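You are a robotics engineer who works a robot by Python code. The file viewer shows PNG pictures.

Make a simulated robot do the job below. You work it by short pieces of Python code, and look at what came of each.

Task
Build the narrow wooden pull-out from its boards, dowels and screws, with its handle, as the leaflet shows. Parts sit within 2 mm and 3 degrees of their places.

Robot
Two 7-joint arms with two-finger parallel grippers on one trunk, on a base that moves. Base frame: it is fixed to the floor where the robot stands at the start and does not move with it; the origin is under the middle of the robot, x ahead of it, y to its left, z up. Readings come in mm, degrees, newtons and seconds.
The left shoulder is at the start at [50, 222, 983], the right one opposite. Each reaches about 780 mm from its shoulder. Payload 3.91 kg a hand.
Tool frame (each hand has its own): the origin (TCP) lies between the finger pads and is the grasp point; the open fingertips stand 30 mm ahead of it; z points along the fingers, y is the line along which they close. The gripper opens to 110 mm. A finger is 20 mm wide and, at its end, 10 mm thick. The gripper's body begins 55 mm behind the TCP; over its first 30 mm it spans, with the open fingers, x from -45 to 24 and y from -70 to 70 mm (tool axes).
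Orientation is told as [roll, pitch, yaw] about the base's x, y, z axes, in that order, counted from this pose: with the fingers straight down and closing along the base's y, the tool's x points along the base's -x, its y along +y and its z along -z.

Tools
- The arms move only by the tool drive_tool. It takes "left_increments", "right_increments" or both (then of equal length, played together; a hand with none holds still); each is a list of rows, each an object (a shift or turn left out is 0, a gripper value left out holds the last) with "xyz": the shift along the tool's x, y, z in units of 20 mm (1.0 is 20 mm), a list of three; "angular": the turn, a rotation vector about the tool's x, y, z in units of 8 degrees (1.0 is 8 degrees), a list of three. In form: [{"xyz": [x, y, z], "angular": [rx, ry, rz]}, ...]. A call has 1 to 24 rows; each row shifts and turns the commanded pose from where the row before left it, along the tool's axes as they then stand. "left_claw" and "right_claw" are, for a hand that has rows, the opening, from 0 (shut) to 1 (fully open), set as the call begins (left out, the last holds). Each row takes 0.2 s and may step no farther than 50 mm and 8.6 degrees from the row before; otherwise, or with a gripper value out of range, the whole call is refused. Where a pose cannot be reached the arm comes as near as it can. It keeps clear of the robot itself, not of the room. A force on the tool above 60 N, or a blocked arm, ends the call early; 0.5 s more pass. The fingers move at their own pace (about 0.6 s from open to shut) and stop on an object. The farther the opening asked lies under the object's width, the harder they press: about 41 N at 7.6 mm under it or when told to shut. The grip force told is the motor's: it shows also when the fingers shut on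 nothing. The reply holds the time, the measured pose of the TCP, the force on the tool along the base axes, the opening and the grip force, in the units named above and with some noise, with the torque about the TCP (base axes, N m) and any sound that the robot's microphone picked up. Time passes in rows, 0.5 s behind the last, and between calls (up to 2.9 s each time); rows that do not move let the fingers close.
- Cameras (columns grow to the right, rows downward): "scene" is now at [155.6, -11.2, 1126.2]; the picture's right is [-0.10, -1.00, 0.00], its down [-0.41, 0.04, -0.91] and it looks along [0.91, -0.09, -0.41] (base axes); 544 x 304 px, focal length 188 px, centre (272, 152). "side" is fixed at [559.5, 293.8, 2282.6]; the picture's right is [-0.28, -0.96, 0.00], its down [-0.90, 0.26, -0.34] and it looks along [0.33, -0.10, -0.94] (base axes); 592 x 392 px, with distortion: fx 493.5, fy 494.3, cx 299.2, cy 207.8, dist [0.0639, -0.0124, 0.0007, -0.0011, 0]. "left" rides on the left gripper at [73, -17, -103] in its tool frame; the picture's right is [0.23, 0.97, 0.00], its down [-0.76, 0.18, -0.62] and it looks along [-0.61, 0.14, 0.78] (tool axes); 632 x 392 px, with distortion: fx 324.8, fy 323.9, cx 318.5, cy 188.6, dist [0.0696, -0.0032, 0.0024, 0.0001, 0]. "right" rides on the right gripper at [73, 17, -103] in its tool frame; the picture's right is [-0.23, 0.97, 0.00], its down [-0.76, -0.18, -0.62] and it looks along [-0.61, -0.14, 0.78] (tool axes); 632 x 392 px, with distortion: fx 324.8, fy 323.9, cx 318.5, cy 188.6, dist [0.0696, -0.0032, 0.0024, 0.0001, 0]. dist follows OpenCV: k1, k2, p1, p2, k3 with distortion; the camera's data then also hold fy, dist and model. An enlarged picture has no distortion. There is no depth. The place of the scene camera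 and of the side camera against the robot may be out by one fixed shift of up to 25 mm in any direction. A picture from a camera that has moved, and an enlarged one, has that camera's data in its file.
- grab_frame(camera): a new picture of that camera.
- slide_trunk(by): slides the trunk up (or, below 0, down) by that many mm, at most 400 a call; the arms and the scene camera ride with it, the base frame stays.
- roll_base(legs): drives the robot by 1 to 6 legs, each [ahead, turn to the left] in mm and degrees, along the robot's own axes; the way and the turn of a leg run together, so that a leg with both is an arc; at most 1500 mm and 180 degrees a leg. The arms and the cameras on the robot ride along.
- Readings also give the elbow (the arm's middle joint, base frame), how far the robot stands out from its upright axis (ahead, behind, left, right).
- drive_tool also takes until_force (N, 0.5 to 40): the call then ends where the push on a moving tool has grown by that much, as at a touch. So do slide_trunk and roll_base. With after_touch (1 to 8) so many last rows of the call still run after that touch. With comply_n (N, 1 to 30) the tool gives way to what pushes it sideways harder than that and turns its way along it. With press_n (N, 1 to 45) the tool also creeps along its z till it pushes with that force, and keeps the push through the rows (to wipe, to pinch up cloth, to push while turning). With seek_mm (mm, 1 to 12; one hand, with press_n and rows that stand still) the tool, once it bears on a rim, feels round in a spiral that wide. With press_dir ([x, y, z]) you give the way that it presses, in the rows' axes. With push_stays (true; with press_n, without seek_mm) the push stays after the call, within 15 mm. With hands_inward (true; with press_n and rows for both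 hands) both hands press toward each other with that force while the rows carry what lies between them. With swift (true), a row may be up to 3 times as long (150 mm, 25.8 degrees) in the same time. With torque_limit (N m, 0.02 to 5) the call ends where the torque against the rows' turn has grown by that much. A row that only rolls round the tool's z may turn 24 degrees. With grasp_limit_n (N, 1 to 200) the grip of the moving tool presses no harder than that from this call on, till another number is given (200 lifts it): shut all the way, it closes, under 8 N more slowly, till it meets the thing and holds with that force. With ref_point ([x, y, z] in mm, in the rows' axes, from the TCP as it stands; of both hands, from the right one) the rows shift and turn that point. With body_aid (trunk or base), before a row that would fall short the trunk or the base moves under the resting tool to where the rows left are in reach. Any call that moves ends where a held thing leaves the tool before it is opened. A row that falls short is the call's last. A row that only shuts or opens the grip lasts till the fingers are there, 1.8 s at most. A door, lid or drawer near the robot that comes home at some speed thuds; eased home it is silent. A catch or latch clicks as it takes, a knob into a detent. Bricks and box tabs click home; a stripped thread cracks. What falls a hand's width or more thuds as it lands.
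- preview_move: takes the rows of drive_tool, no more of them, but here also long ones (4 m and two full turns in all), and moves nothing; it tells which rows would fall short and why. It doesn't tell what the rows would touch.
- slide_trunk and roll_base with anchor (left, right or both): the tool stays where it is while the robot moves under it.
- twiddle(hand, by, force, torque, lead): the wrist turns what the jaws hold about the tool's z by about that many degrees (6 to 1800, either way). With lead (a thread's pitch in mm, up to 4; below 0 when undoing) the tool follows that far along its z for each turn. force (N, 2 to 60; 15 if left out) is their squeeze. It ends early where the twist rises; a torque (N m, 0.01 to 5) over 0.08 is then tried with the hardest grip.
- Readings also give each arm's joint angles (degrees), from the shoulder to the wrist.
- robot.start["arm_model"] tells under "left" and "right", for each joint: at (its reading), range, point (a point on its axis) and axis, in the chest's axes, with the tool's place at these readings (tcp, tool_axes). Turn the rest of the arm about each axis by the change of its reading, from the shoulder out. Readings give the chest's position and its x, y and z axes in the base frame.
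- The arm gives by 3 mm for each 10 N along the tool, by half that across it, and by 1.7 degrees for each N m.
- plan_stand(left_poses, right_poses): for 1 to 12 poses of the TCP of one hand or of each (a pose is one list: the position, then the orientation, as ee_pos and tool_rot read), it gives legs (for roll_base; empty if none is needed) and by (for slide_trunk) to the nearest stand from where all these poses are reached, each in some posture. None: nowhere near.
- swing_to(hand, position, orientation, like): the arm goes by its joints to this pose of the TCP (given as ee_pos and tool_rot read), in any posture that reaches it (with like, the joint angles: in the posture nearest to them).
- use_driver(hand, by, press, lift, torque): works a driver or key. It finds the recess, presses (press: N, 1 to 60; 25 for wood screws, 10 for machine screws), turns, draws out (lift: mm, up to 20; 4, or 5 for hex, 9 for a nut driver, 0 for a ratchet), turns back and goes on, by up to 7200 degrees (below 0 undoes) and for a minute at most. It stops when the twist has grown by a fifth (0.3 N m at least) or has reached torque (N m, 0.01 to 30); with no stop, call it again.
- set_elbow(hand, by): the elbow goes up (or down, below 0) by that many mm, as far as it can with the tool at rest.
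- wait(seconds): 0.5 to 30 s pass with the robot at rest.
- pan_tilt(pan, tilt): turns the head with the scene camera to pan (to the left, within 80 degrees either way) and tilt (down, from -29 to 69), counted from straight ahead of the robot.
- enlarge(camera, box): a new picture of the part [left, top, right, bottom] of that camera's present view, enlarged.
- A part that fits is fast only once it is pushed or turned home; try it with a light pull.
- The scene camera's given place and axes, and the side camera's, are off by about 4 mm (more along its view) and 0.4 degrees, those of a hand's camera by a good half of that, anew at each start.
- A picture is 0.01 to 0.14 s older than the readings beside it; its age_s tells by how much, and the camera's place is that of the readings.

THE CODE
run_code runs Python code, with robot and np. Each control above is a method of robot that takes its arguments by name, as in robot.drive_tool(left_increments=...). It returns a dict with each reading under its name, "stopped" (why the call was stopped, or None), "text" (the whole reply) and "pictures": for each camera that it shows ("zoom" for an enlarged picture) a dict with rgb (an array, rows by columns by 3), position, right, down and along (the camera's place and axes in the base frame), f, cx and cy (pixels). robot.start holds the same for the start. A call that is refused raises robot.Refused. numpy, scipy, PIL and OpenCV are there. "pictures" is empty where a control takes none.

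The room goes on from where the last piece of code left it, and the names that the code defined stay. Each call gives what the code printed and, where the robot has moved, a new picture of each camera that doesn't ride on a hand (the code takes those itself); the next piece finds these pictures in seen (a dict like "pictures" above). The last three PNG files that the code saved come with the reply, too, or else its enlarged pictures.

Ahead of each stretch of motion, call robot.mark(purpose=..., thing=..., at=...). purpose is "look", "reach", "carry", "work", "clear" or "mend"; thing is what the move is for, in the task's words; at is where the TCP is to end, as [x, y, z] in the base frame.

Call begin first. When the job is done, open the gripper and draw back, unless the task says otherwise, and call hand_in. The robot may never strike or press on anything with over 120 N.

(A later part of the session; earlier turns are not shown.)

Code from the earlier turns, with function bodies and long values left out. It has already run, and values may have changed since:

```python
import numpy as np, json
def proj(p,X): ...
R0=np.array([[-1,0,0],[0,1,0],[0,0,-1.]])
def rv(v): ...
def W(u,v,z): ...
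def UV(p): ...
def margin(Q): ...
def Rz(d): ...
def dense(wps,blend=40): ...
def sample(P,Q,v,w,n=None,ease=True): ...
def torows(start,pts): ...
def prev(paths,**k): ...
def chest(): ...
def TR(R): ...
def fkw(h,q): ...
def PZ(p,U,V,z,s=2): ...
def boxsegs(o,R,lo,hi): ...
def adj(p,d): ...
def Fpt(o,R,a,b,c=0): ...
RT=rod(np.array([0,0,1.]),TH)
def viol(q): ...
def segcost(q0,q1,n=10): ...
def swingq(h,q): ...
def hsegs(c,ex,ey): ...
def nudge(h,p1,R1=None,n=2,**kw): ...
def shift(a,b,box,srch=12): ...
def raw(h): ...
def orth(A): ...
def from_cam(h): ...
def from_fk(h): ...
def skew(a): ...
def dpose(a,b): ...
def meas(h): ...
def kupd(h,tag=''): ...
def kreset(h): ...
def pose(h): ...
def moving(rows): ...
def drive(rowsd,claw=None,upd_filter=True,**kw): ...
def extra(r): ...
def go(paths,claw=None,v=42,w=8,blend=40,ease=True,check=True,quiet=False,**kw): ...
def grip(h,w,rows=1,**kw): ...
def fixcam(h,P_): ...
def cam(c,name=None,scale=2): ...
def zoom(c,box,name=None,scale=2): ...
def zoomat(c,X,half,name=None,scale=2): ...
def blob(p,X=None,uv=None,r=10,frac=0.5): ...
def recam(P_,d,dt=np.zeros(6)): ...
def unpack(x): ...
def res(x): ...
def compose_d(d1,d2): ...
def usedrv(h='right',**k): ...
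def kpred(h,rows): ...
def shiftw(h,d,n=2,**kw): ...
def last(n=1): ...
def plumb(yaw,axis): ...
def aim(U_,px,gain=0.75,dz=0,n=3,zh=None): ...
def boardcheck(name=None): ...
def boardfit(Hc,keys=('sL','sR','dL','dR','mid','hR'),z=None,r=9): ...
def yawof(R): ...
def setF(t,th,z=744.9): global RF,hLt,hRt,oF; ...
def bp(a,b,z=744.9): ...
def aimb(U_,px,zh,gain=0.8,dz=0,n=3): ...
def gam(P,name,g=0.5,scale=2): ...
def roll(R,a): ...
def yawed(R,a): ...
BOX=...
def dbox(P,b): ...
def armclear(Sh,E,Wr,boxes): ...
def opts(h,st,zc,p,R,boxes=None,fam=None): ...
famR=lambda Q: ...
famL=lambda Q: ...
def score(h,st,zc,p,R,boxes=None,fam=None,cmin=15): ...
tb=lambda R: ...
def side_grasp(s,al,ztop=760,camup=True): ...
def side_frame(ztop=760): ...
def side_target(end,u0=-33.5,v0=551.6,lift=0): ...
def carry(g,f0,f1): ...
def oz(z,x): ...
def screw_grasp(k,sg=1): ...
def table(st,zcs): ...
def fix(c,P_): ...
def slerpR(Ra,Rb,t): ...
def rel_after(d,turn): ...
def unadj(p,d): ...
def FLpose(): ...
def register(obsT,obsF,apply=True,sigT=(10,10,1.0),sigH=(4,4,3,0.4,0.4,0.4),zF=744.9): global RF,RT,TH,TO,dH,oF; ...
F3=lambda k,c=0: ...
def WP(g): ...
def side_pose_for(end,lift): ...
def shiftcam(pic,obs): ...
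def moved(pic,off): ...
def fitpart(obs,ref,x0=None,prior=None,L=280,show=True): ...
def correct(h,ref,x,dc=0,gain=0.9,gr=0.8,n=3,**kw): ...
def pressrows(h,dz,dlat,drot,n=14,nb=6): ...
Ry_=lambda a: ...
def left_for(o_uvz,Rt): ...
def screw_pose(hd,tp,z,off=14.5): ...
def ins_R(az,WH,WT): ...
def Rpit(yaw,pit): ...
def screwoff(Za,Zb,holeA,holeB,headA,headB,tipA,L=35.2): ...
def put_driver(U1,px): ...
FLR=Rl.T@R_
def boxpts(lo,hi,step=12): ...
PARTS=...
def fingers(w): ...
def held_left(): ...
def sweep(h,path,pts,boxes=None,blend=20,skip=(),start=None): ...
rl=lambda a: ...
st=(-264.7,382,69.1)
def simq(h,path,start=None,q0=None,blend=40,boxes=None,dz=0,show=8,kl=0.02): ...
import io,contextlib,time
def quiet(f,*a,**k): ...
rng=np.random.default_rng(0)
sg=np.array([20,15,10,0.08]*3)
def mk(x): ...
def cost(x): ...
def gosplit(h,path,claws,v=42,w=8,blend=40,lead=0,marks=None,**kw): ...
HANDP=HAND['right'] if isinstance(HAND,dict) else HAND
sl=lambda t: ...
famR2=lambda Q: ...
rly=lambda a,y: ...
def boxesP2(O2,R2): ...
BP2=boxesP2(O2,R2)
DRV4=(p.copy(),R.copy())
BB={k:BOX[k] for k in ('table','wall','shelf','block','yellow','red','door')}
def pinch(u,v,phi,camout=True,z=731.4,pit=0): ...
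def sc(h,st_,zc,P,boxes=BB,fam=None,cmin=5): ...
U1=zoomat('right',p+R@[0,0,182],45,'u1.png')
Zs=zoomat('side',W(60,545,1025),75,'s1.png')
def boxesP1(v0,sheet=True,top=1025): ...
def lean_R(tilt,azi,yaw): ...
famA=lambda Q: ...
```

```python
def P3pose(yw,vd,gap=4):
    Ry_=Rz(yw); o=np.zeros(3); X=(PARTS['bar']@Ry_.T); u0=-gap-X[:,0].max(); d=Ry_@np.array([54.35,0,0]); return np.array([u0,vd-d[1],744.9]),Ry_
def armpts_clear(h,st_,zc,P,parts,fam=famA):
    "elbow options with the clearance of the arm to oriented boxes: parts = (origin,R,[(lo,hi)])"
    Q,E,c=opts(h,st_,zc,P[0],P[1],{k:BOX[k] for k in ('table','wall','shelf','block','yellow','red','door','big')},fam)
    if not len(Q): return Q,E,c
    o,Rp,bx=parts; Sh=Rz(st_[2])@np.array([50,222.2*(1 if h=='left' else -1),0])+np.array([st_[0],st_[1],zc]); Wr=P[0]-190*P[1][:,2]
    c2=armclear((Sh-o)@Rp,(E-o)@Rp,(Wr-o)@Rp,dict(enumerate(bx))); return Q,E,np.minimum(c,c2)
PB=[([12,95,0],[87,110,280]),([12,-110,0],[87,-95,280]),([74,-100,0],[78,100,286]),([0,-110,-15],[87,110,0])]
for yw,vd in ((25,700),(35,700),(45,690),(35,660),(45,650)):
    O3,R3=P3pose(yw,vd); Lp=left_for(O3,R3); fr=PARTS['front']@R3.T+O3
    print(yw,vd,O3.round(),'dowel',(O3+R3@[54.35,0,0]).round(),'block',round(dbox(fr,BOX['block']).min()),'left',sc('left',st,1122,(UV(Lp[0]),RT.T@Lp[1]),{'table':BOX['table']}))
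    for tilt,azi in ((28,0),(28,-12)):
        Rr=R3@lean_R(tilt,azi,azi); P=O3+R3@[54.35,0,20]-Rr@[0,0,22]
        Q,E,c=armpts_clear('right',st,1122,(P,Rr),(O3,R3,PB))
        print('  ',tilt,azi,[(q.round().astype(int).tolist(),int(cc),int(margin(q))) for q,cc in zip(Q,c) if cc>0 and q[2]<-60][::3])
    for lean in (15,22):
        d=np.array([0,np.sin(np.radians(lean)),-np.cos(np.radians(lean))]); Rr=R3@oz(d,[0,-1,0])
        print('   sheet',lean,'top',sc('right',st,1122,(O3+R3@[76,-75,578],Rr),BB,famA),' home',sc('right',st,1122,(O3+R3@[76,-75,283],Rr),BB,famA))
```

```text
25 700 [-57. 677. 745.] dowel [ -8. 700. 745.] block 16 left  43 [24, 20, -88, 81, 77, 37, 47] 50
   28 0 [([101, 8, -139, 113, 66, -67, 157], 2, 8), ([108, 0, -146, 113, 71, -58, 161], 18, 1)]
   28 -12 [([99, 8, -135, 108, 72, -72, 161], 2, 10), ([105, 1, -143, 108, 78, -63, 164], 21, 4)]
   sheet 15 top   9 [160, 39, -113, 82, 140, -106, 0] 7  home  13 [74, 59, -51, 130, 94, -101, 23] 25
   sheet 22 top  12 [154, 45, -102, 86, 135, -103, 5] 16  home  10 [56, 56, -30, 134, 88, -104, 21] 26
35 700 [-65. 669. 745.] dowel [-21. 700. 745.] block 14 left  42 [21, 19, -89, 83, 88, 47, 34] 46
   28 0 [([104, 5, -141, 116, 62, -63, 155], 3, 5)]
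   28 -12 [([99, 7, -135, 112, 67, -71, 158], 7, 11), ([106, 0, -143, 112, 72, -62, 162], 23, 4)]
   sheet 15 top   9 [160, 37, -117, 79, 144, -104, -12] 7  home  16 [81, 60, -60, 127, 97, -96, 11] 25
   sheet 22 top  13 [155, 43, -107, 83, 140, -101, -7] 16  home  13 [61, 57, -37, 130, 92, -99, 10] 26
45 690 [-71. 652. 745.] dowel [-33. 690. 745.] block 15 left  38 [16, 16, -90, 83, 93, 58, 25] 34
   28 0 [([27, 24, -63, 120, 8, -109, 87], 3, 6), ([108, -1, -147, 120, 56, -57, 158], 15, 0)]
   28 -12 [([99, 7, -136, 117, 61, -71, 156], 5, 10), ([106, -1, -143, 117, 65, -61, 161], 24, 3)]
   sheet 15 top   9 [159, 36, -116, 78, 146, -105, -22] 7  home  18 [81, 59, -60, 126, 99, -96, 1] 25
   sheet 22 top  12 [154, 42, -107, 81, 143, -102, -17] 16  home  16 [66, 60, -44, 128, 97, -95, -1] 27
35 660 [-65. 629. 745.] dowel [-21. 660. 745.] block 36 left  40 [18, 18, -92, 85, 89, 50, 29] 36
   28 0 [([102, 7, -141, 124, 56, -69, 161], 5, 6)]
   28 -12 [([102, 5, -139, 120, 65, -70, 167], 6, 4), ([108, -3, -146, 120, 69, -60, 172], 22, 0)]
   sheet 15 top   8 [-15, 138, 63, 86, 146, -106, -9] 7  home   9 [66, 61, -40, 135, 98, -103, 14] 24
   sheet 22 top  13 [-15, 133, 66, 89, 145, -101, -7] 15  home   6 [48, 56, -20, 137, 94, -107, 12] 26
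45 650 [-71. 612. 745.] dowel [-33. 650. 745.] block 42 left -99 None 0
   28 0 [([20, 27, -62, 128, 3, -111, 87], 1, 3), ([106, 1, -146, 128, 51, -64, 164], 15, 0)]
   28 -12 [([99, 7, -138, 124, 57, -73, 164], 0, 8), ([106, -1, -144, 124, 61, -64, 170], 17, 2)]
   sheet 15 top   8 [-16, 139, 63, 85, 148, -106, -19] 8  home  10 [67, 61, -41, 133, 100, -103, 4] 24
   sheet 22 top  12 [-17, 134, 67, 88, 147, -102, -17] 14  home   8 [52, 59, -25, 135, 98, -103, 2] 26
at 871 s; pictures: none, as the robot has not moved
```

```python
for yw,vd in ((55,810),(65,820),(75,820),(65,850)):
    O3,R3=P3pose(yw,vd); Lp=left_for(O3,R3); fr=PARTS['front']@R3.T+O3
    print(yw,vd,O3.round(),'dowel',(O3+R3@[54.35,0,0]).round(),'block',round(dbox(fr,BOX['block']).min()),'big',round(dbox(fr,BOX['big']).min()),'left',sc('left',st,1122,(UV(Lp[0]),RT.T@Lp[1]),{'table':BOX['table']}))
    for tilt,azi in ((28,0),(28,-12)):
        Rr=R3@lean_R(tilt,azi,azi); P=O3+R3@[54.35,0,20]-Rr@[0,0,22]
        Q,E,c=armpts_clear('right',st,1122,(P,Rr),(O3,R3,PB))
        print('  ',tilt,azi,[(q.round().astype(int).tolist(),int(cc),int(margin(q))) for q,cc in zip(Q,c) if cc>-10 and q[2]<-60][::4])
```

```text
55 810 [-75. 765. 745.] dowel [-44. 810. 745.] block 18 big 61 left  38 [27, 15, -90, 76, 105, 61, 30] 56
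   28 0 [([40, 15, -63, 96, 15, -95, 74], 33, 19), ([52, 19, -77, 96, 26, -91, 86], 23, 23), ([64, 20, -92, 96, 37, -85, 96], 15, 30), ([77, 18, -107, 96, 46, -77, 105], 6, 38), ([88, 13, -121, 96, 54, -68, 113], 2, 26), ([97, 6, -133, 96, 61, -57, 121], 6, 13), ([105, -3, -144, 96, 67, -47, 127], 20, 2)]
   28 -12 [([40, 10, -61, 92, 11, -101, 83], 40, 13), ([51, 14, -74, 92, 24, -98, 94], 27, 17), ([62, 16, -89, 92, 36, -92, 104], 14, 23), ([74, 15, -103, 92, 46, -84, 113], 6, 30), ([85, 11, -117, 92, 56, -75, 120], 2, 30), ([94, 5, -129, 92, 65, -65, 126], 7, 17), ([102, -3, -141, 92, 73, -54, 131], 23, 6)]
65 820 [-77. 771. 745.] dowel [-54. 820. 745.] block 31 big 57 left  33 [27, 11, -91, 73, 110, 71, 27] 54
   28 0 [([40, 15, -62, 96, 17, -91, 65], 49, 24), ([52, 19, -76, 96, 27, -86, 76], 38, 28), ([64, 20, -91, 96, 37, -80, 86], 30, 35), ([77, 19, -106, 96, 45, -72, 96], 25, 40), ([88, 14, -120, 96, 52, -63, 104], 22, 26), ([97, 7, -133, 96, 58, -53, 113], 23, 13), ([105, -2, -144, 96, 63, -42, 121], 33, 2)]
   28 -12 [([40, 10, -60, 93, 12, -97, 74], 44, 18), ([50, 15, -74, 93, 24, -93, 85], 44, 22), ([62, 17, -88, 93, 35, -87, 95], 35, 27), ([74, 15, -103, 93, 45, -80, 104], 27, 35), ([85, 12, -117, 93, 54, -71, 112], 22, 30), ([95, 5, -129, 93, 62, -61, 119], 23, 17), ([103, -3, -141, 93, 69, -50, 125], 35, 6)]
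75 820 [-77. 768. 745.] dowel [-63. 820. 745.] block 33 big 54 left  27 [26, 5, -92, 68, 115, 82, 25] 51
   28 0 [([39, 17, -61, 98, 19, -87, 55], 56, 28), ([51, 21, -76, 98, 29, -82, 67], 51, 33), ([64, 22, -91, 98, 37, -75, 77], 44, 39), ([76, 21, -106, 98, 44, -67, 87], 38, 40), ([88, 16, -121, 98, 50, -58, 96], 35, 26), ([98, 9, -134, 98, 55, -48, 106], 37, 13), ([105, 0, -145, 98, 58, -38, 116], 43, 2)]
   28 -12 [([41, 13, -63, 95, 16, -92, 68], 44, 23), ([52, 17, -77, 95, 27, -88, 79], 44, 27), ([65, 19, -92, 95, 37, -81, 89], 44, 33), ([77, 17, -107, 95, 45, -73, 98], 42, 39), ([88, 12, -120, 95, 53, -64, 107], 38, 26), ([97, 5, -133, 95, 59, -54, 115], 39, 14), ([105, -4, -144, 95, 65, -44, 122], 44, 3)]
65 850 [-77. 801. 745.] dowel [-54. 850. 745.] block 43 big 30 left  34 [29, 11, -89, 70, 111, 68, 29] 58
   28 0 [([43, 11, -61, 88, 18, -88, 63], 51, 27), ([54, 16, -76, 88, 29, -83, 73], 44, 31), ([65, 17, -90, 88, 38, -77, 83], 36, 37), ([77, 15, -105, 88, 47, -69, 91], 32, 38), ([87, 11, -119, 88, 55, -61, 99], 31, 27), ([96, 5, -132, 88, 62, -51, 106], 34, 14), ([103, -3, -144, 88, 69, -41, 113], 41, 3)]
   28 -12 [([45, 8, -63, 85, 16, -93, 74], 44, 22), ([55, 12, -77, 85, 28, -89, 84], 44, 26), ([66, 13, -91, 85, 39, -83, 94], 41, 32), ([77, 11, -105, 85, 49, -75, 102], 36, 34), ([87, 7, -119, 85, 58, -66, 108], 33, 28), ([95, 1, -132, 85, 67, -56, 114], 36, 15), ([102, -7, -143, 85, 76, -46, 119], 44, 3)]
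at 871 s; pictures: none, as the robot has not moved
```

```python
A_=PZ(Zs,290,348,1024.9); B_=PZ(Zs,943,471,1024.9); d=B_-A_; yawP=np.degrees(np.arctan2(d[1],d[0]))+90; print(A_,B_,np.linalg.norm(d),yawP)
o_,R_=FLpose(); print('model',UV(Fpt(o_,R_,*F3('sR',-15))),UV(Fpt(o_,R_,*F3('sL',-15))),np.degrees(np.arctan2((RT.T@R_)[1,0],(RT.T@R_)[0,0])), UV(raw('left')[0]),UV(pose('left')[0]))
Zq=zoomat('side',W(260,260,733),80,'s1.png')
for X in ((111.6,167.5),(312.6,167.7),(310.6,458.6),(335,306),(206.8,144.5),(482,95.3)): print(X,(proj(Zq,W(*X,733 if X[0] in (111.6,312.6,310.6) else 745))*2).round())
```

```text
[  90.08  635.38 1024.9 ] [  18.43  443.2  1024.9 ] 205.1038923500899 -20.446429861104974
model [  91.28  634.   1022.02] [  21.96  441.15 1021.37] -19.77090066748129 [  23.59  524.39 1035.7 ] [  26.1   524.07 1032.89]
(111.6, 167.5) [903. 693.]
(312.6, 167.7) [769. 243.]
(310.6, 458.6) [121. 356.]
(335, 306) [455. 237.]
(206.8, 144.5) [900. 459.]
(482, 95.3) [ 827. -144.]
at 873 s; pictures: s1.png
```

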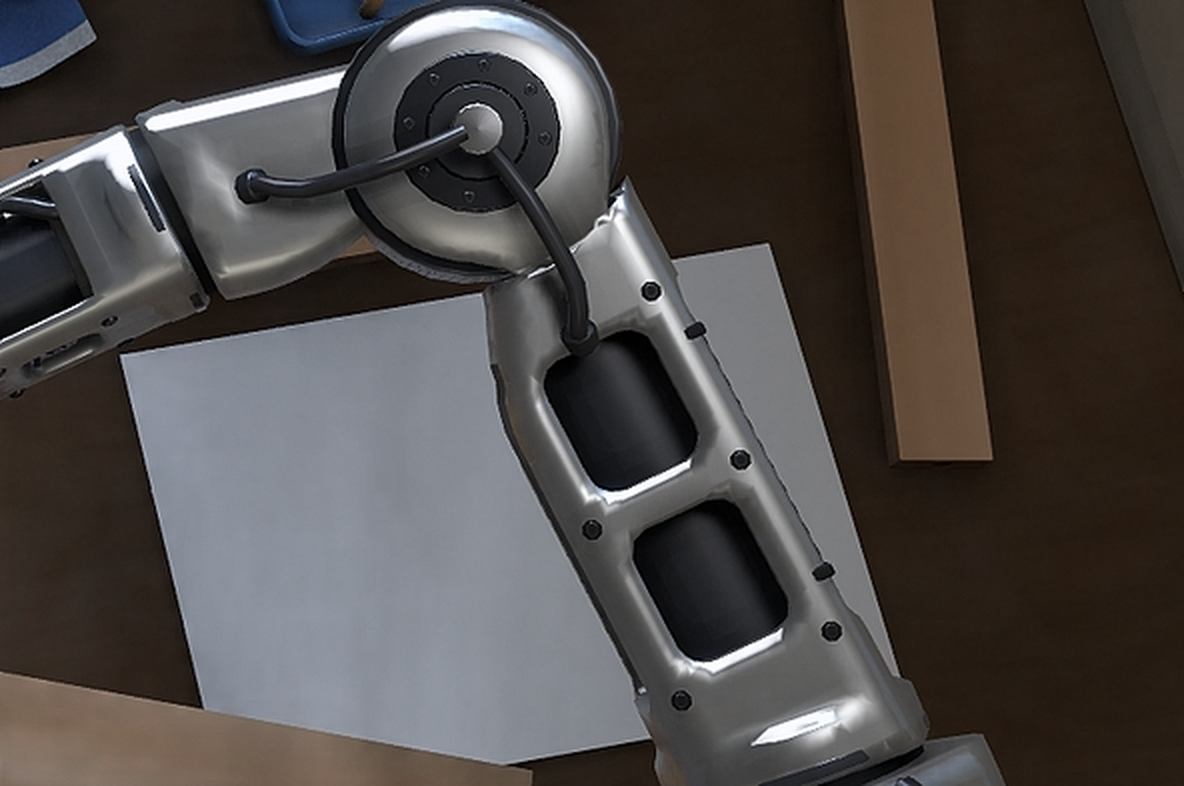

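```python
gam_=11; Rc=Rpit(-gam_,0); Cc=W(314.7,213.8,760.8); push=RT@np.array([-170.6-2,107+2,0])
p,R=pose('right')
pathS=[(p-R[:,2]*92,R),(W(270,600,1010),Rpit(60,0)),(W(315,300,900),Rpit(0,0)),(Cc+[0,0,50],Rc),(Cc+[0,0,22],Rc)]
o1=simq('right',pathS+[(Cc,Rc),(Cc+push,Rc)],boxes=BP2,show=8,blend=20); sweep('right',pathS[1:],np.r_[HANDP,fingers(100)],BP2,start=pathS[0],blend=30)
print(prev({'right':pathS+[(Cc,Rc),(Cc+push,Rc)]},blend=20)['text'][:200])
kreset('left'); pl,Rl=pose('left')
V0=740; P1L=left_for(np.array([-36,V0,744.9]),np.eye(3)); print(UV(P1L[0]))
back=[(pl+RT@np.array([-3,-4,18]),Rl),(W(-35,513,1058),rly(180,-17)),(W(-60,545,1062),rly(180,-10)),(W(-60,595,1078),rly(160,-7)),(W(-56,650,1078),rly(105,-3)),(W(-52,705,1010),rl(50)),(W(-50,750,860),rl(8)),(P1L[0]+RT@np.array([-16,0,14]),P1L[1])]
sweep('left',back[1:],held_left(),start=back[0],blend=22); print(prev({'left':back},blend=22)['text'][:300])
```

```text
[206. 700. 915.] [ 110.   58. -122.   95.  100.  -74.    9.] E [ 245.  423. 1179.] clear 55 margin 25
  [ 231.  661. 1003.] [ 119.   67. -114.   98.  101.  -90.   18.] E [ 252.  372. 1186.] clear 55 margin 25
  [277. 553. 993.] [ 120.   89. -110.  107.   93.  -99.   37.] E [ 246.  270. 1135.] clear 55 margin 16
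  [295. 434. 949.] [ 112.  113. -103.  116.   86. -101.   46.] E [ 191.  169. 1088.] clear 55 margin 14
  [313. 315. 905.] [ 104.  132. -101.  113.   82.  -93.   48.] E [ 116.  104. 1083.] clear 55 margin 15
  [315. 222. 819.] [ 101.  141. -113.  103.   78.  -77.   44.] E [  72.   82. 1079.] clear 42 margin 6
  [250. 254. 761.] [ 101.  143. -127.  113.   68.  -66.   58.] E [  59.   77. 1075.] clear 37 margin 4
  [142. 323. 761.] [  99.  142. -141.  136.   50.  -66.   86.] E [  60.   77. 1079.] clear 37 margin 5
min clear 34 min margin 3
{'table': (np.float64(22.8), 0.99), 'yellow': (np.float64(46.1), 0.0), 'red': (np.float64(18.5), 0.07), 'back': (np.float64(35.1), 0.99), 'sheet': (np.float64(19.8), 0.99), 'f0': (np.float64(20.8), 0.06), 'f1': (np.float64(54.4), 0.1), 'sR': (np.float64(23.8), 0.07)}
every row is in reach
[-32.33 763.   718.83]
{'table': (np.float64(13.9), 0.99), 'block': (np.float64(10.2), 0.09), 'yellow': (np.float64(47.3), 0.0), 'big': (np.float64(43.0), 0.99), 'sheet': (np.float64(44.2), 0.0)}
every row is in reach
at 875 s; pictures: scene, side
```

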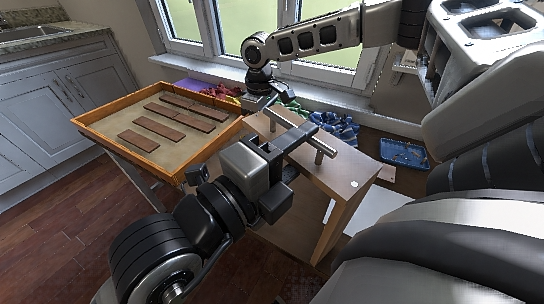

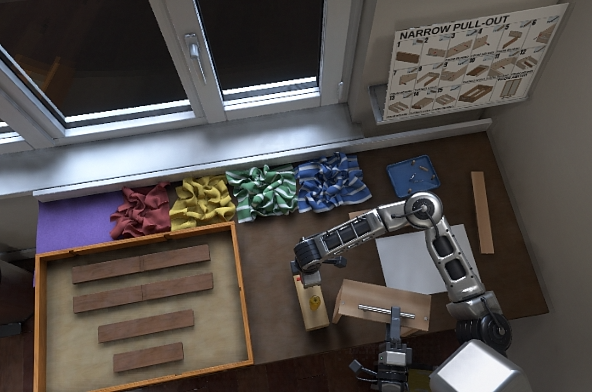

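```python
famA2=lambda Q:(Q[:,1]<90)&(Q[:,5]<0)
for P in ((UV(Cc)+[0,0,50],RT.T@Rc),(UV(Cc),RT.T@Rc),(UV(Cc+push),RT.T@Rc)):
    Q,E,c=opts('right',st,1122,*P,BOX,famA2); print(P[0].round())
    for q,e,cc in list(zip(Q,E,c))[::2]:
        if margin(q)>0: print('  ',q.round(),e.round(),round(cc),round(margin(q)))
PN=pinch(-34,278,70); Q,E,c=opts('right',st,1122,*PN,BB,famA2)
for q,e,cc in list(zip(Q,E,c))[::2]:
    if margin(q)>0: print('  ',q.round(),e.round(),round(cc),round(margin(q)))
```

```text
[315. 214. 811.]
   [ 168.   57.   95.  102. -157.  -21.  -29.] [ 216.  286. 1262.] 181 2
   [ 157.   57.   99.  102. -139.  -25.  -43.] [ 225.  314. 1256.] 181 13
   [ 146.   55.  103.  102. -126.  -29.  -52.] [ 232.  342. 1246.] 181 24
   [ 136.   54.  106.  102. -116.  -35.  -58.] [ 237.  368. 1232.] 181 34
   [ 126.   52.  109.  102. -108.  -41.  -62.] [ 241.  392. 1215.] 181 38
   [ 117.   50.  111.  102. -101.  -47.  -64.] [ 242.  415. 1195.] 181 36
   [108.  48. 112. 102. -96. -53. -66.] [ 242.  434. 1172.] 181 35
   [100.  45. 113. 102. -91. -59. -66.] [ 240.  451. 1147.] 181 34
   [ 92.  43. 113. 102. -86. -66. -66.] [ 236.  464. 1121.] 181 34
   [ 84.  40. 113. 102. -81. -72. -65.] [ 230.  474. 1093.] 181 34
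   [ 77.  38. 113. 102. -77. -78. -64.] [ 223.  480. 1064.] 173 34
   [ 70.  36. 112. 102. -72. -84. -62.] [ 214.  482. 1036.] 159 31
   [ 63.  34. 111. 102. -67. -90. -60.] [ 203.  480. 1007.] 152 25
   [ 56.  31. 109. 102. -62. -96. -57.] [192. 474. 980.] 152 19
   [  49.   29.  108.  102.  -57. -101.  -54.] [179. 465. 955.] 161 14
   [  43.   28.  106.  102.  -51. -106.  -50.] [166. 451. 931.] 143 9
   [  36.   26.  104.  102.  -45. -111.  -46.] [152. 435. 910.] 122 4
   [ -30.   25.   79.  102.   39. -115.   21.] [ 49. 178. 894.] 109 0
   [ -37.   26.   76.  102.   46. -111.   26.] [ 46. 155. 913.] 115 4
   [ -44.   28.   74.  102.   52. -106.   31.] [ 45. 134. 934.] 94 9
   [ -50.   30.   72.  102.   58. -101.   35.] [ 47. 115. 958.] 75 14
   [-57.  32.  71. 102.  63. -95.  38.] [ 50. 100. 984.] 60 9
   [-64.  34.  69. 102.  68. -89.  40.] [  55.   89. 1012.] 49 2
[315. 214. 761.]
   [ 164.   66.   99.   98. -153.  -17.  -32.] [ 233.  278. 1220.] 170 6
   [ 150.   65.  106.   98. -134.  -21.  -47.] [ 241.  306. 1214.] 170 20
   [ 138.   63.  112.   98. -120.  -26.  -56.] [ 247.  332. 1205.] 170 32
   [ 126.   60.  117.   98. -110.  -32.  -62.] [ 250.  358. 1193.] 170 30
   [ 116.   58.  120.   98. -103.  -37.  -65.] [ 252.  382. 1177.] 170 27
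   [107.  55. 122.  98. -96. -43. -66.] [ 252.  404. 1158.] 170 25
   [ 99.  51. 123.  98. -91. -50. -67.] [ 249.  424. 1137.] 170 24
   [ 91.  48. 124.  98. -86. -56. -67.] [ 244.  441. 1114.] 170 23
   [ 84.  45. 124.  98. -81. -62. -66.] [ 238.  455. 1090.] 170 23
   [ 77.  42. 123.  98. -76. -68. -64.] [ 230.  465. 1064.] 170 24
   [ 71.  38. 122.  98. -72. -74. -63.] [ 219.  472. 1038.] 169 25
   [ 64.  35. 120.  98. -67. -79. -60.] [ 208.  475. 1012.] 158 27
   [ 58.  32. 118.  98. -62. -85. -58.] [195. 474. 986.] 153 29
   [ 52.  30. 116.  98. -57. -90. -55.] [181. 470. 961.] 156 25
   [ 46.  27. 114.  98. -52. -95. -51.] [167. 461. 938.] 150 20
   [  40.   25.  111.   98.  -46. -100.  -47.] [152. 449. 916.] 128 15
   [  34.   23.  108.   98.  -40. -104.  -43.] [136. 434. 896.] 108 11
   [  27.   21.  105.   98.  -34. -108.  -38.] [121. 416. 880.] 92 7
   [  21.   20.  102.   98.  -27. -111.  -32.] [107. 395. 866.] 78 4
   [  15.   19.   98.   98.  -19. -113.  -26.] [ 93. 372. 856.] 69 2
   [   9.   18.   95.   98.  -11. -115.  -20.] [ 80. 347. 849.] 64 0
   [ -10.   18.   85.   98.   13. -114.    1.] [ 50. 267. 850.] 65 1
   [ -16.   19.   81.   98.   20. -113.    7.] [ 43. 240. 857.] 72 2
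   [ -22.   20.   78.   98.   28. -110.   13.] [ 38. 214. 868.] 83 5
   [ -28.   22.   75.   98.   35. -107.   18.] [ 35. 189. 882.] 97 8
   [ -35.   23.   72.   98.   41. -103.   23.] [ 35. 165. 899.] 114 12
   [-41.  25.  69.  98.  47. -99.  28.] [ 36. 144. 919.] 104 16
   [-47.  28.  66.  98.  53. -94.  32.] [ 40. 126. 941.] 86 19
   [-53.  30.  64.  98.  58. -89.  35.] [ 45. 111. 965.] 71 13
   [-59.  33.  62.  98.  63. -84.  38.] [ 53.  98. 990.] 58 7
   [-65.  36.  60.  98.  68. -78.  41.] [  62.   90. 1016.] 50 1
[142. 323. 761.]
   [ 146.   61.  124.  137.   -8.  -24. -167.] [ 241.  329. 1222.] 170 5
   [ 135.   57.  131.  137.  -21.  -26. -150.] [ 243.  366. 1218.] 170 7
   [ 125.   52.  135.  137.  -31.  -29. -135.] [ 241.  402. 1210.] 170 7
   [ 118.   47.  138.  137.  -39.  -34. -123.] [ 235.  437. 1199.] 170 7
   [ 111.   41.  139.  137.  -44.  -39. -114.] [ 226.  469. 1185.] 170 7
   [ 105.   36.  140.  137.  -47.  -44. -106.] [ 214.  500. 1167.] 170 7
   [ 99.  30. 140. 137. -49. -50. -99.] [ 199.  527. 1147.] 170 7
   [ 94.  24. 139. 137. -50. -55. -93.] [ 181.  550. 1124.] 159 7
   [ 89.  19. 138. 137. -51. -61. -87.] [ 161.  569. 1100.] 129 7
   [ 83.  13. 136. 137. -50. -67. -82.] [ 139.  584. 1074.] 105 7
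   [ 78.   8. 134. 137. -50. -73. -77.] [ 115.  593. 1048.] 89 7
   [ 73.   3. 131. 137. -48. -79. -71.] [  90.  598. 1021.] 71 7
   [ 67.  -1. 128. 137. -46. -84. -66.] [ 65. 598. 994.] 59 7
   [ 61.  -6. 124. 137. -44. -90. -61.] [ 40. 592. 968.] 62 7
   [ 55. -10. 120. 137. -41. -95. -55.] [ 14. 582. 943.] 80 7
   [ 48. -13. 116. 137. -38. -99. -49.] [-10. 566. 919.] 106 7
   [  41.  -16.  111.  137.  -34. -104.  -43.] [-33. 546. 898.] 116 7
   [  34.  -18.  106.  137.  -29. -108.  -37.] [-54. 522. 879.] 104 5
   [  26.  -20.  100.  137.  -24. -111.  -29.] [-73. 495. 864.] 97 3
   [ -32.   -7.   57.  137.   25. -111.   35.] [-112.  217.  865.] 116 4
   [ -38.   -3.   53.  137.   30. -107.   43.] [-102.  185.  881.] 125 7
   [ -44.    2.   50.  137.   34. -103.   49.] [-88. 156. 900.] 116 7
   [-50.   6.  47. 137.  38. -99.  55.] [-72. 131. 922.] 91 7
   [-55.  11.  45. 137.  41. -94.  61.] [-53. 110. 945.] 70 7
   [-60.  17.  43. 137.  44. -89.  67.] [-31.  93. 970.] 53 6
   [-66.  22.  42. 137.  46. -84.  72.] [ -8.  81. 996.] 41 0
   [ -66.   30.  -34.   82. -143.  -91. -114.] [ 10.  83. 998.] 43 0
   [ -62.   35.  -43.   82. -137.  -94. -119.] [ 31.  92. 989.] 44 4
   [ -57.   38.  -51.   82. -132.  -98. -122.] [ 50. 104. 979.] 41 9
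   [ -51.   41.  -61.   82. -126. -102. -126.] [ 67. 118. 967.] 38 13
   [ -45.   43.  -71.   82. -121. -107. -129.] [ 81. 134. 955.] 36 8
   [ -38.   44.  -82.   82. -116. -112. -131.] [ 92. 151. 942.] 31 3
   [-64. -23.  38.  82. 146. -89. -59.] [-224.  160.  985.] 51 0
at 875 s; pictures: none, as the robot has not moved
```

```python
def jpath(h,qa,qb,n=9):
    for t in np.linspace(0,1,n):
        q=np.array(qa)*(1-t)+np.array(qb)*t; x,Rr,P=fkw(h,q); print('  ',UV(x).round(),(RT.T@Rr[:,2]).round(2),'E',UV(P[3]).round())
mid=(W(310,500,990),Rpit(35,0)); o1=quiet(simq,'right',pathS[:2]+[mid],boxes=BP2); qa=o1[-1][0]; print(qa.round())
preP=(Cc+[0,0,95],Rc); Q,E,c=opts('right',st,1122,UV(preP[0]),RT.T@Rc,BOX,famA2); k=np.argmin(np.abs(Q[:,0]+54)+(Q[:,4]<0)*999); qb=Q[k]; print(qb.round())
jpath('right',qa,qb)
Ce=Cc+push; PNw=WP(PN); sl=lambda t:slerpR(Rc,PNw[1],t)
o1=simq('right',[(Cc,Rc),(Ce,Rc)],start=preP,q0=qb,boxes=BB,show=4,blend=5)
trans=[(Ce+RT@np.array([8,-5,22]),Rc),(W(100,340,790),sl(0.4)),(W(20,340,795),sl(0.8)),(W(-90,290,790),sl(1)),(W(-96,262,735),sl(1)),PNw]
o2=simq('right',trans,start=(Ce,Rc),q0=o1[-1][0],boxes=BB,show=12,blend=25)
BS=dict(BB); BS['sheet']=([-59,275,730],[142,567,733])
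sweep('right',trans[1:-1],np.r_[HANDP,fingers(30)],BS,start=trans[0],blend=25)
```

```text
[ 118.   98. -105.  106.   90. -103.   43.]
[ -54.   32.   78.  105.   63. -106.   37.]
   [310. 500. 990.] [-0. -0. -1.] E [ 231.  230. 1113.]
   [ 310.  541. 1017.] [ 0.13 -0.01 -0.99] E [ 245.  265. 1134.]
   [ 288.  591. 1017.] [ 0.16  0.04 -0.99] E [ 254.  306. 1124.]
   [261. 627. 996.] [ 0.09  0.11 -0.99] E [ 254.  334. 1086.]
   [246. 636. 962.] [-0.04  0.18 -0.98] E [ 241.  338. 1031.]
   [254. 607. 916.] [-0.15  0.23 -0.96] E [212. 310. 977.]
   [280. 529. 866.] [-0.18  0.26 -0.95] E [169. 254. 941.]
   [307. 394. 835.] [-0.12  0.2  -0.97] E [114. 182. 941.]
   [314. 218. 863.] [-0. -0. -1.] E [ 55. 111. 984.]
  [315. 214. 848.] [ -53.   31.   77.  104.   61. -104.   36.] E [ 51. 112. 980.] clear 72 margin 11
  [307. 218. 761.] [-48.  27.  65.  98.  53. -92.  33.] E [ 34. 126. 951.] clear 86 margin 18
  [221. 273. 761.] [-49.  15.  58. 120.  47. -96.  44.] E [-27. 127. 936.] clear 87 margin 17
  [142. 323. 761.] [-50.   6.  47. 136.  38. -97.  54.] E [-76. 135. 930.] clear 95 margin 8
min clear 72 min margin 8
  [145. 321. 768.] [-50.   6.  48. 136.  39. -99.  54.] E [-73. 133. 931.] clear 93 margin 8
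  [136. 324. 785.] [-53.  -1.  55. 140.  47. -91.  48.] E [-114.  133.  942.] clear 93 margin 4
  [119. 332. 787.] [-56. -12.  57. 141.  56. -79.  38.] E [-166.  146.  955.] clear 106 margin 3
  [102. 339. 790.] [-58. -21.  58. 139.  68. -70.  25.] E [-208.  165.  970.] clear 112 margin 2
  [ 77. 340. 791.] [-60. -30.  59. 135.  84. -66.   7.] E [-245.  190.  986.] clear 109 margin -7
  [ 51. 340. 793.] [-60. -37.  59. 128. 100. -69. -10.] E [-268.  215.  995.] clear 115 margin -14
  [ 28. 340. 794.] [-59. -40.  59. 122. 111. -74. -21.] E [-278.  231.  997.] clear 90 margin -17
  [-14. 324. 793.] [-59. -44.  60. 112. 121. -85. -34.] E [-288.  245. 1004.] clear 80 margin -21
  [-58. 305. 791.] [-60. -45.  59. 102. 127. -95. -43.] E [-292.  247. 1008.] clear 93 margin -22
  [-91. 282. 773.] [ -58.  -41.   59.   88.  130. -104.  -51.] E [-281.  236.  997.] clear 70 margin -18
  [-80. 267. 735.] [ -54.  -34.   59.   76.  130. -105.  -55.] E [-253.  218.  970.] clear 55 margin -11
  [-34. 278. 731.] [-52. -30.  60.  80. 131. -99. -50.] E [-239.  213.  957.] clear 51 margin -7
min clear 51 min margin -22
{'table': (np.float64(19.6), 0.66), 'sheet': (np.float64(14.5), 0.69)}
at 875 s; pictures: none, as the robot has not moved
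```

```python
o1=quiet(simq,'right',pathS+[(Cc,Rc),(Ce,Rc),(Ce+RT@np.array([30,0,50]),Rc)],boxes=BB,blend=20); qa=o1[-1][0]; print(qa.round())
PP=(np.array([-92,265,800.]),PN[1]); Q,E,c=opts('right',st,1122,*PP,BB,famA2); k=np.argmax(margin(Q)); qb=Q[k]; print(qb.round(),E[k].round())
jpath('right',qa,qb,11)
start=(Ce,Rc); q0=quiet(simq,'right',pathS+[(Cc,Rc),(Ce,Rc)],boxes=BB,blend=20)[-1][0]
def mk(x): return [(Ce+RT@np.array([10,0,22]),Rc),(W(*x[0:3]),sl(x[3])),(W(*x[4:7]),sl(x[7])),(W(*x[8:11]),sl(x[11])),(W(-94,275,790),sl(1)),(W(-96,262,735),sl(1)),PNw]
PT=np.r_[HANDP,fingers(30)]; BS['piece']=([-36,630,730],[52,850,1025]); BS['back']=BOX['back']
def cost(x):
    P2=mk(x); o=quiet(simq,'right',P2[:5],start=start,q0=q0,boxes=BS,show=1); Q=np.array([a[0] for a in o])[3:]
    m=min(margin(Q).min(),(-Q[:,5]).min()-25); ca=min(a[2] for a in o)
    c=min(v[0] for v in quiet(sweep,'right',P2[1:5],PT[::3],BS,blend=40,start=P2[0]).values())
    Lp=sum(np.linalg.norm(P2[i+1][0]-P2[i][0]) for i in range(len(P2)-1))
    return -min(m,8)-0.5*min(c,15)-0.5*min(ca,15)+Lp/100,m,c,ca
x=np.array([240,520,800,0.1,150,560,790,0.7,20,500,800,1.0]); t0=time.time(); best=cost(x); print(best)
while time.time()-t0<50:
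    y=x+rng.normal(size=12)*sg*1.3*(rng.random(12)<0.4); y[[3,7,11]]=np.clip(y[[3,7,11]],0,1); c=cost(y)
    if c[0]<best[0]: x,best=y,c
print(x.round(2),best); trans=mk(x)
o2=simq('right',trans,start=start,q0=q0,boxes=BS,show=12,blend=30)
print(prev({'right':pathS+[(Cc,Rc),(Ce,Rc)]+trans},blend=20)['text'][:300])
```

```text
[  92.  141. -125.  137.   63.  -70.   82.]
[ -56.   42.  -70.   93. -132. -106. -141.] [ 64. 106. 984.]
   [172. 323. 811.] [-0. -0. -1.] E [  68.   76. 1110.]
   [253. 263. 826.] [ 0.32 -0.33 -0.89] E [ 116.  101. 1160.]
   [325. 255. 852.] [ 0.63 -0.42 -0.65] E [ 162.  141. 1186.]
   [371. 291. 862.] [ 0.86 -0.28 -0.43] E [ 200.  186. 1185.]
   [376. 346. 842.] [ 0.95  0.01 -0.3 ] E [ 227.  225. 1160.]
   [338. 392. 802.] [ 0.91  0.32 -0.25] E [ 239.  249. 1116.]
   [267. 413. 759.] [ 0.78  0.58 -0.24] E [ 233.  253. 1065.]
   [176. 403. 731.] [ 0.61  0.76 -0.22] E [ 210.  235. 1018.]
   [ 80. 368. 729.] [ 0.47  0.87 -0.16] E [171. 201. 985.]
   [-11. 320. 756.] [ 0.38  0.92 -0.08] E [121. 155. 975.]
   [-93. 269. 808.] [ 0.34  0.94 -0.  ] E [ 64. 110. 992.]
(np.float64(109.00308485635946), np.float64(-108.6808574909957), np.float64(1.0), np.float64(17.522042533957347))
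[ 60.91 418.08 822.62   0.    72.63 435.81 833.28   0.65 -12.29 367.46 794.32   0.46] (np.float64(98.89479622693074), np.float64(-108.6801219216326), np.float64(21.5), np.float64(16.087467420753768))
  [145. 323. 768.] [  98.  142. -139.  136.   51.  -67.   86.] E [  62.   77. 1084.] clear 37 margin 5
  [110. 367. 801.] [  99.  134. -139.  147.   49.  -74.  102.] E [  99.   94. 1084.] clear 54 margin -3
  [ 68. 411. 820.] [ 108.  120. -150.  154.   45.  -80.  123.] E [ 160.  141. 1069.] clear 101 margin -10
  [ 65. 424. 826.] [  97.  133. -150.  158.   25.  -61.  120.] E [ 100.   94. 1089.] clear 54 margin -14
  [ 68. 429. 829.] [  91.  147. -155.  155.   11.  -36.  116.] E [  31.   64. 1109.] clear 24 margin -11
  [ 71. 434. 832.] [  91.  160. -160.  147.    1.   -9.  112.] E [ -38.   56. 1104.] clear 16 margin -13
  [ 30. 402. 814.] [  86.  168. -168.  145.   -4.   -3.  106.] E [ -80.   58. 1128.] clear 18 margin -21
  [-21. 357. 794.] [  80.  175. -176.  139.   -9.    7.  100.] E [-122.   68. 1159.] clear 28 margin -29
  [-48. 327. 792.] [  82.  180. -178.  122.   -6.   38.   94.] E [-148.   76. 1150.] clear 36 margin -33
  [-78. 293. 791.] [  90.  180. -182.  102.   -1.   68.   88.] E [-146.   75. 1108.] clear 35 margin -35
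  [-94. 267. 754.] [ 103.  179. -184.   80.    1.   87.   86.] E [-139.   86. 1042.] clear 46 margin -37
  [-34. 278. 731.] [ 108.  174. -181.   80.    5.   83.   91.] E [-109.   85. 1020.] clear 45 margin -34
min clear 16 min margin -37
right hand would fall short: row 12, 13, 14, 15, 16, 17, 18, 19, 20, 21 (row 12: joint 4 at its end (1 is at the shoulder); short by 96.0 mm and 2.0 degrees; another posture of the arm reaches the last pose; with body_aid the robot looks for a place from which the rows are in reach)
at 877 s; pictures: scene, side
```

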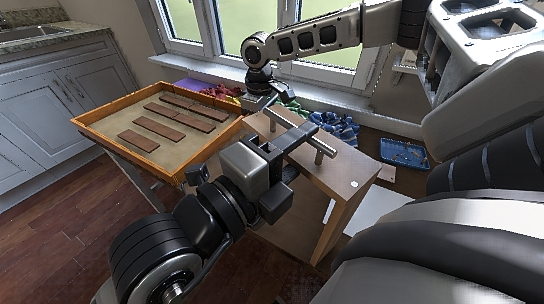

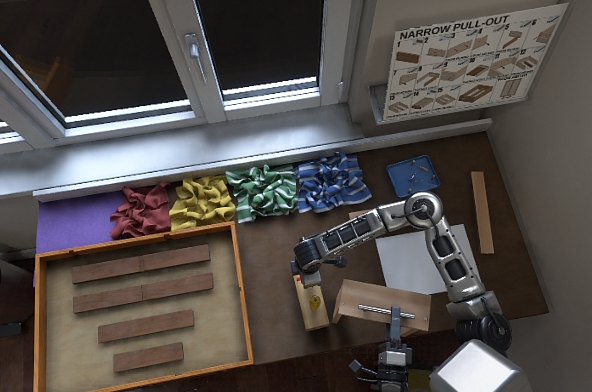

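```python
def jposes(h,qa,qb,ts,dz):
    out=[]
    for t,z_ in zip(ts,dz):
        x,Rr,P=fkw(h,np.array(qa)*(1-t)+np.array(qb)*t); out.append((x+[0,0,z_],Rr))
    return out
trans=[(Ce+RT@np.array([14,0,30]),Rc)]+jposes('right',qa,qb,(0.1,0.2,0.3,0.4,0.5,0.6,0.7,0.8,0.9),(0,0,0,10,30,55,70,65,35))+[(W(-94,268,785),PNw[1]),(W(-96,262,735),PNw[1]),PNw]
o2=simq('right',trans,start=start,q0=q0,boxes=BS,show=14,blend=30)
sweep('right',trans[1:-1],PT,BS,blend=30,start=trans[0])
def prevlong(h,path,n=24,**k):
    "preview with the rows spread as evenly as 24 allow"
    L=[pose(h)]+list(path); D=dense(L,k.get('blend',20)); ps=sample(*D,400,40,n,False)[0]
    return robot.preview_move(**{h+'_increments':torows(pose(h),ps)})['text'][:330]
print(prevlong('right',pathS[:3]+[(Cc,Rc),(Ce,Rc)]+trans))
```

```text
[145. 323. 768.] [  98.  142. -139.  136.   51.  -67.   86.] E [  62.   77. 1084.] clear 37 margin 5
  [207. 292. 809.] [  83.  133. -123.  135.   53.  -71.   73.] E [ 106.   94. 1141.] clear 54 margin 9
  [263. 262. 829.] [  71.  128. -116.  132.   42.  -72.   60.] E [ 133.  116. 1177.] clear 76 margin 12
  [307. 257. 846.] [  59.  121. -111.  130.   31.  -75.   47.] E [ 164.  146. 1194.] clear 106 margin 14
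  [344. 270. 856.] [  48.  114. -106.  127.   17.  -79.   33.] E [ 191.  178. 1196.] clear 138 margin 17
  [370. 295. 861.] [  38.  110. -102.  124.    4.  -81.   17.] E [ 209.  201. 1191.] clear 161 margin 20
  [374. 333. 854.] [ 30. 104. -99. 122. -10. -85.  -0.] E [ 223.  222. 1174.] clear 137 margin 22
  [356. 370. 841.] [ 23.  99. -97. 121. -25. -87. -19.] E [ 232.  235. 1154.] clear 113 margin 23
  [312. 400. 825.] [ 16.  95. -98. 122. -42. -90. -38.] E [ 237.  244. 1133.] clear 89 margin 22
  [232. 409. 809.] [   8.   88. -101.  122.  -62.  -96.  -61.] E [ 237.  248. 1100.] clear 70 margin 19
  [119. 382. 797.] [  -4.   75. -106.  119.  -85. -108.  -92.] E [ 220.  242. 1036.] clear 53 margin 7
  [ 18. 335. 792.] [ -16.   60. -107.  109. -102. -115. -120.] E [173. 216. 973.] clear 54 margin 0
  [-78. 278. 785.] [ -30.   43. -102.   91. -115. -120. -144.] E [ 94. 175. 932.] clear 67 margin -5
  [-34. 278. 731.] [ -30.   43.  -94.   80. -110. -117. -132.] E [ 95. 176. 931.] clear 28 margin -2
min clear 28 min margin -6
{'table': (np.float64(4.4), 0.86), 'sheet': (np.float64(0.0), 0.88), 'back': (np.float64(57.3), 0.64)}
right hand would fall short: row 23, 24 (row 23: the arm would meet the robot's body; short by 31.0 mm and 6.0 degrees; another posture of the arm reaches the last pose; with body_aid the robot looks for a place from which the rows are in reach)
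at 879 s; pictures: scene, side
```

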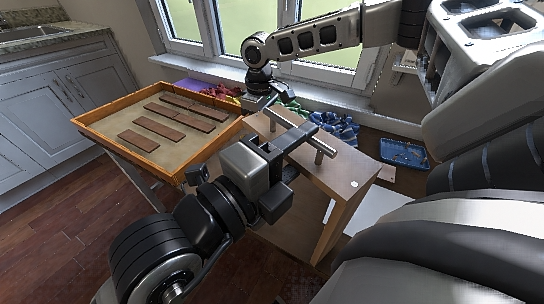

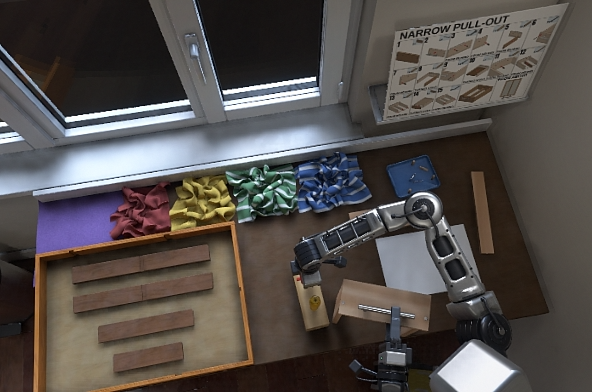

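```python
gam_=22; Rc=Rpit(-gam_,0); yv=np.array([np.sin(np.radians(gam_)),np.cos(np.radians(gam_)),0]); ev=np.array([yv[1],-yv[0],0])
cA=np.array([312.6+2,0,0]); cB=np.array([cA[0]-101.8*yv[0],167.7-2,760.8]); Cc=W(*(cB+10*ev+50.9*yv)); print(UV(Cc))
push=RT@np.array([-170.6-2,152+2,0]); Ce=Cc+push
PN=pinch(-34,323,70); PNw=WP(PN); BS['sheet']=([-59,320,730],[142,612,733])
pathS=[(p-R[:,2]*92,R),(W(270,600,1010),Rpit(60,0)),(W(310,300,900),Rpit(-5,0)),(Cc+[0,0,50],Rc),(Cc+[0,0,22],Rc)]
q0=quiet(simq,'right',pathS+[(Cc,Rc),(Ce,Rc)],boxes=BB,blend=20)[-1][0]; print(q0.round()); start=(Ce,Rc)
qa=quiet(simq,'right',[(Ce+RT@np.array([30,0,50]),Rc)],start=start,q0=q0,boxes=BB)[-1][0]
PP=(PN[0]-46*PN[1][:,2]+[-6,0,75],PN[1]); Q,E,c=opts('right',st,1122,*PP,BB,famA2); k=np.argmax(margin(Q)); qb=Q[k]; print(qb.round(),E[k].round())
trans=[(Ce+RT@np.array([14,-8,30]),Rc)]+jposes('right',qa,qb,(0.15,0.3,0.45,0.6,0.75,0.88),(0,0,20,60,80,50))+[WP(PP),(W(*(PP[0]-[0,0,75])),PNw[1]),PNw]
o2=simq('right',trans,start=start,q0=q0,boxes=BS,show=14,blend=25)
sweep('right',trans[1:-1],PT,BS,blend=25,start=trans[0])
def prevpts(h,pts): return robot.preview_move(**{h+'_increments':torows(pose(h),pts)})['text'][:330]
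print(prevpts('right',pathS[:3]+[(Cc,Rc),(Ce,Rc)]+trans))
```

```text
[304.8  209.15 760.8 ]
[ 106.  135. -147.  138.   47.  -71.  107.]
[ -55.   48.  -69.   99. -129. -105. -140.] [ 96. 116. 996.]
  [135. 361. 768.] [ 104.  135. -144.  138.   49.  -71.  107.] E [  96.   96. 1065.] clear 56 margin 3
  [193. 335. 805.] [  90.  126. -128.  138.   52.  -76.   93.] E [ 136.  113. 1117.] clear 73 margin 6
  [248. 310. 822.] [  77.  121. -120.  135.   41.  -79.   78.] E [ 159.  133. 1150.] clear 93 margin 9
  [293. 302. 836.] [  66.  116. -114.  133.   28.  -81.   63.] E [ 181.  157. 1168.] clear 117 margin 11
  [323. 314. 845.] [  55.  110. -110.  130.   17.  -85.   48.] E [ 202.  185. 1170.] clear 145 margin 14
  [350. 329. 853.] [  45.  107. -106.  127.    3.  -85.   31.] E [ 212.  201. 1173.] clear 160 margin 17
  [346. 361. 851.] [  37.  101. -104.  126.  -11.  -90.   13.] E [ 226.  223. 1158.] clear 134 margin 18
  [338. 394. 847.] [  30.   99. -101.  125.  -26.  -88.   -9.] E [ 231.  232. 1151.] clear 119 margin 19
  [291. 414. 840.] [  22.   95. -102.  127.  -44.  -93.  -29.] E [ 236.  242. 1133.] clear 101 margin 17
  [228. 421. 834.] [  13.   91. -105.  128.  -61.  -97.  -53.] E [ 238.  246. 1113.] clear 92 margin 16
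  [137. 402. 827.] [   3.   82. -109.  127.  -82. -106.  -83.] E [ 231.  246. 1067.] clear 81 margin 9
  [ 39. 350. 815.] [ -11.   65. -111.  116. -102. -116. -117.] E [193. 228. 993.] clear 63 margin -1
  [-50. 284. 802.] [ -27.   49. -106.   98. -116. -121. -147.] E [123. 185. 945.] clear 73 margin -6
  [-34. 323. 731.] [ -24.   45.  -96.   87. -108. -113. -137.] E [109. 195. 925.] clear 24 margin 2
min clear 24 min margin -6
{'table': (np.float64(23.0), 0.89), 'sheet': (np.float64(8.6), 0.98), 'back': (np.float64(59.0), 0.26)}
right hand would fall short: row 13, 14, 15 (row 13: the arm would meet the robot's body; short by 45.0 mm and 10.0 degrees; the last pose is in reach with the trunk moved by -250.0 mm; with body_aid the robot looks for a place from which the rows are in reach)
at 881 s; pictures: scene, side
```

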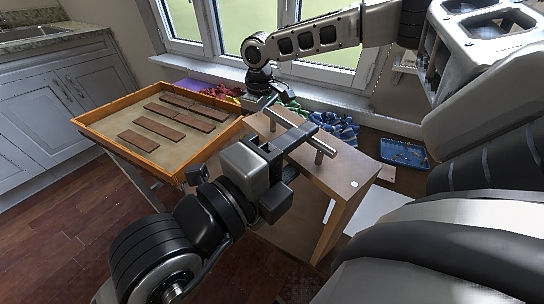

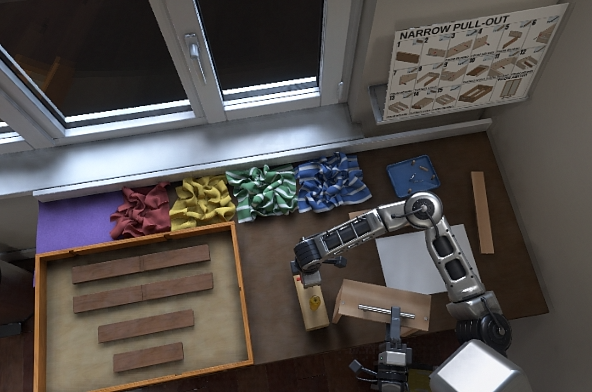

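```python
def reach(h,P):
    t=robot.preview_move(**{h+'_increments':torows(pose(h),[P])})['text']
    if 'every row' in t: return 'Y'
    if 'another posture' in t: return 'y'
    import re; m=re.search(r'trunk moved by (-?\d+)',t)
    return 't'+m.group(1) if m else '-'
t0=time.time()
for camout,u_ in ((True,-34),(True,-48),(False,-70)):
  for phi in (60,75,90,105):
    print(camout,u_,phi,[(v_,reach('right',WP(pinch(u_,v_,phi,camout)))) for v_ in (200,240,280,320,360)])
print(time.time()-t0)
```

```text
True -34 60 [(200, 'Y'), (240, 'y'), (280, 't-250'), (320, 't-250'), (360, 't-250')]
True -34 75 [(200, 'Y'), (240, 'Y'), (280, 'Y'), (320, 't-250'), (360, 't-250')]
True -34 90 [(200, 'y'), (240, 'y'), (280, 'y'), (320, 'Y'), (360, 'Y')]
True -34 105 [(200, 'y'), (240, 'y'), (280, 'y'), (320, 'Y'), (360, 'Y')]
True -48 60 [(200, 'Y'), (240, 'y'), (280, 't-250'), (320, 't-250'), (360, 't-150')]
True -48 75 [(200, 'Y'), (240, 'Y'), (280, 'Y'), (320, 't-250'), (360, 't-250')]
True -48 90 [(200, 'y'), (240, 'y'), (280, 'y'), (320, 'y'), (360, 'Y')]
True -48 105 [(200, 'y'), (240, 'y'), (280, 'y'), (320, 'Y'), (360, 'Y')]
False -70 60 [(200, 'y'), (240, 'y'), (280, 't-100'), (320, 't-300'), (360, 't-300')]
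False -70 75 [(200, 'y'), (240, 'y'), (280, 'y'), (320, 't-100'), (360, 't-300')]
False -70 90 [(200, 'y'), (240, 'y'), (280, 'y'), (320, 't-50'), (360, 't-100')]
False -70 105 [(200, 'y'), (240, 'y'), (280, 'y'), (320, 't-50'), (360, 't-50')]
55.541351556777954
at 885 s; pictures: scene, side
```

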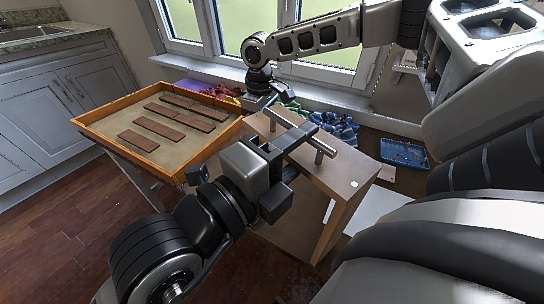

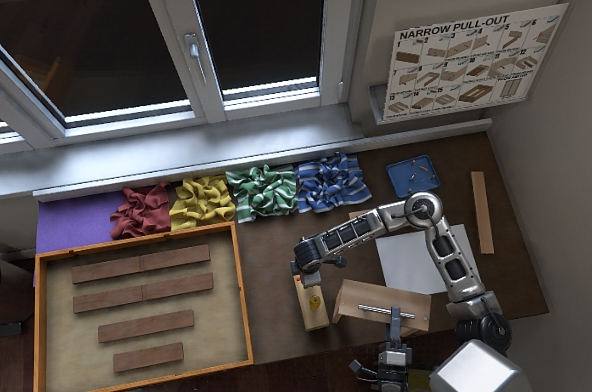

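```python
gam_=13; Rc=Rpit(-gam_,0); yv=np.array([np.sin(np.radians(gam_)),np.cos(np.radians(gam_)),0]); ev=np.array([yv[1],-yv[0],0])
cA=np.array([312.6+2,0,0]); cB=np.array([cA[0]-101.8*yv[0],167.7-2,760.8]); Cc=W(*(cB+10*ev+50.9*yv)); print(UV(Cc))
push=RT@np.array([-175.6-2,119+2,0]); Ce=Cc+push
PN=pinch(-39,290,77); PNw=WP(PN); BS['sheet']=([-64,287,730],[137,579,733])
pathS=[(p-R[:,2]*92,R),(W(270,600,1010),Rpit(60,0)),(W(312,300,900),Rpit(-3,0)),(Cc+[0,0,50],Rc),(Cc+[0,0,22],Rc)]
q0=quiet(simq,'right',pathS+[(Cc,Rc),(Ce,Rc)],boxes=BB,blend=20)[-1][0]; print(q0.round()); start=(Ce,Rc)
qa=quiet(simq,'right',[(Ce+RT@np.array([30,0,50]),Rc)],start=start,q0=q0,boxes=BB)[-1][0]
PP=(PN[0]-46*PN[1][:,2]+[0,0,75],PN[1]); Q,E,c=opts('right',st,1122,*PP,BB,famA2); k=np.argmax(margin(Q)); qb=Q[k]; print(qb.round(),E[k].round())
trans=[(Ce+RT@np.array([14,-8,30]),Rc)]+jposes('right',qa,qb,(0.15,0.3,0.45,0.6,0.75,0.88),(0,0,20,60,80,50))+[WP(PP),(W(*(PP[0]-[0,0,75])),PNw[1]),PNw]
o2=simq('right',trans,start=start,q0=q0,boxes=BS,show=6,blend=25)
sweep('right',trans[1:-1],PT,BS,blend=25,start=trans[0])
print(prevpts('right',pathS[:3]+[(Cc,Rc),(Ce,Rc)]+trans))
```

```text
[312.89 213.05 760.8 ]
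[ 100.  140. -143.  137.   48.  -67.   92.]
[ -57.   51.  -70.   93. -133. -108. -135.] [ 108.  117. 1006.]
  [139. 332. 768.] [  99.  140. -140.  138.   50.  -67.   91.] E [  69.   80. 1081.] clear 40 margin 6
  [288. 258. 839.] [  64.  123. -114.  132.   33.  -74.   57.] E [ 153.  134. 1188.] clear 94 margin 12
  [368. 296. 868.] [  36.  109. -102.  125.   -1.  -85.   19.] E [ 211.  204. 1190.] clear 158 margin 19
  [329. 379. 854.] [ 15.  99. -98. 123. -42. -92. -30.] E [ 233.  238. 1156.] clear 107 margin 21
  [112. 349. 821.] [  -9.   78. -108.  117.  -95. -112.  -98.] E [ 221.  233. 1051.] clear 66 margin 3
  [-39. 290. 731.] [ -28.   46.  -96.   81. -113. -113. -134.] E [108. 184. 934.] clear 17 margin 2
min clear 17 min margin -6
{'table': (np.float64(17.9), 1.0), 'wall': (np.float64(56.3), 0.96), 'sheet': (np.float64(10.3), 0.98)}
every row is in reach
at 887 s; pictures: scene, side
```

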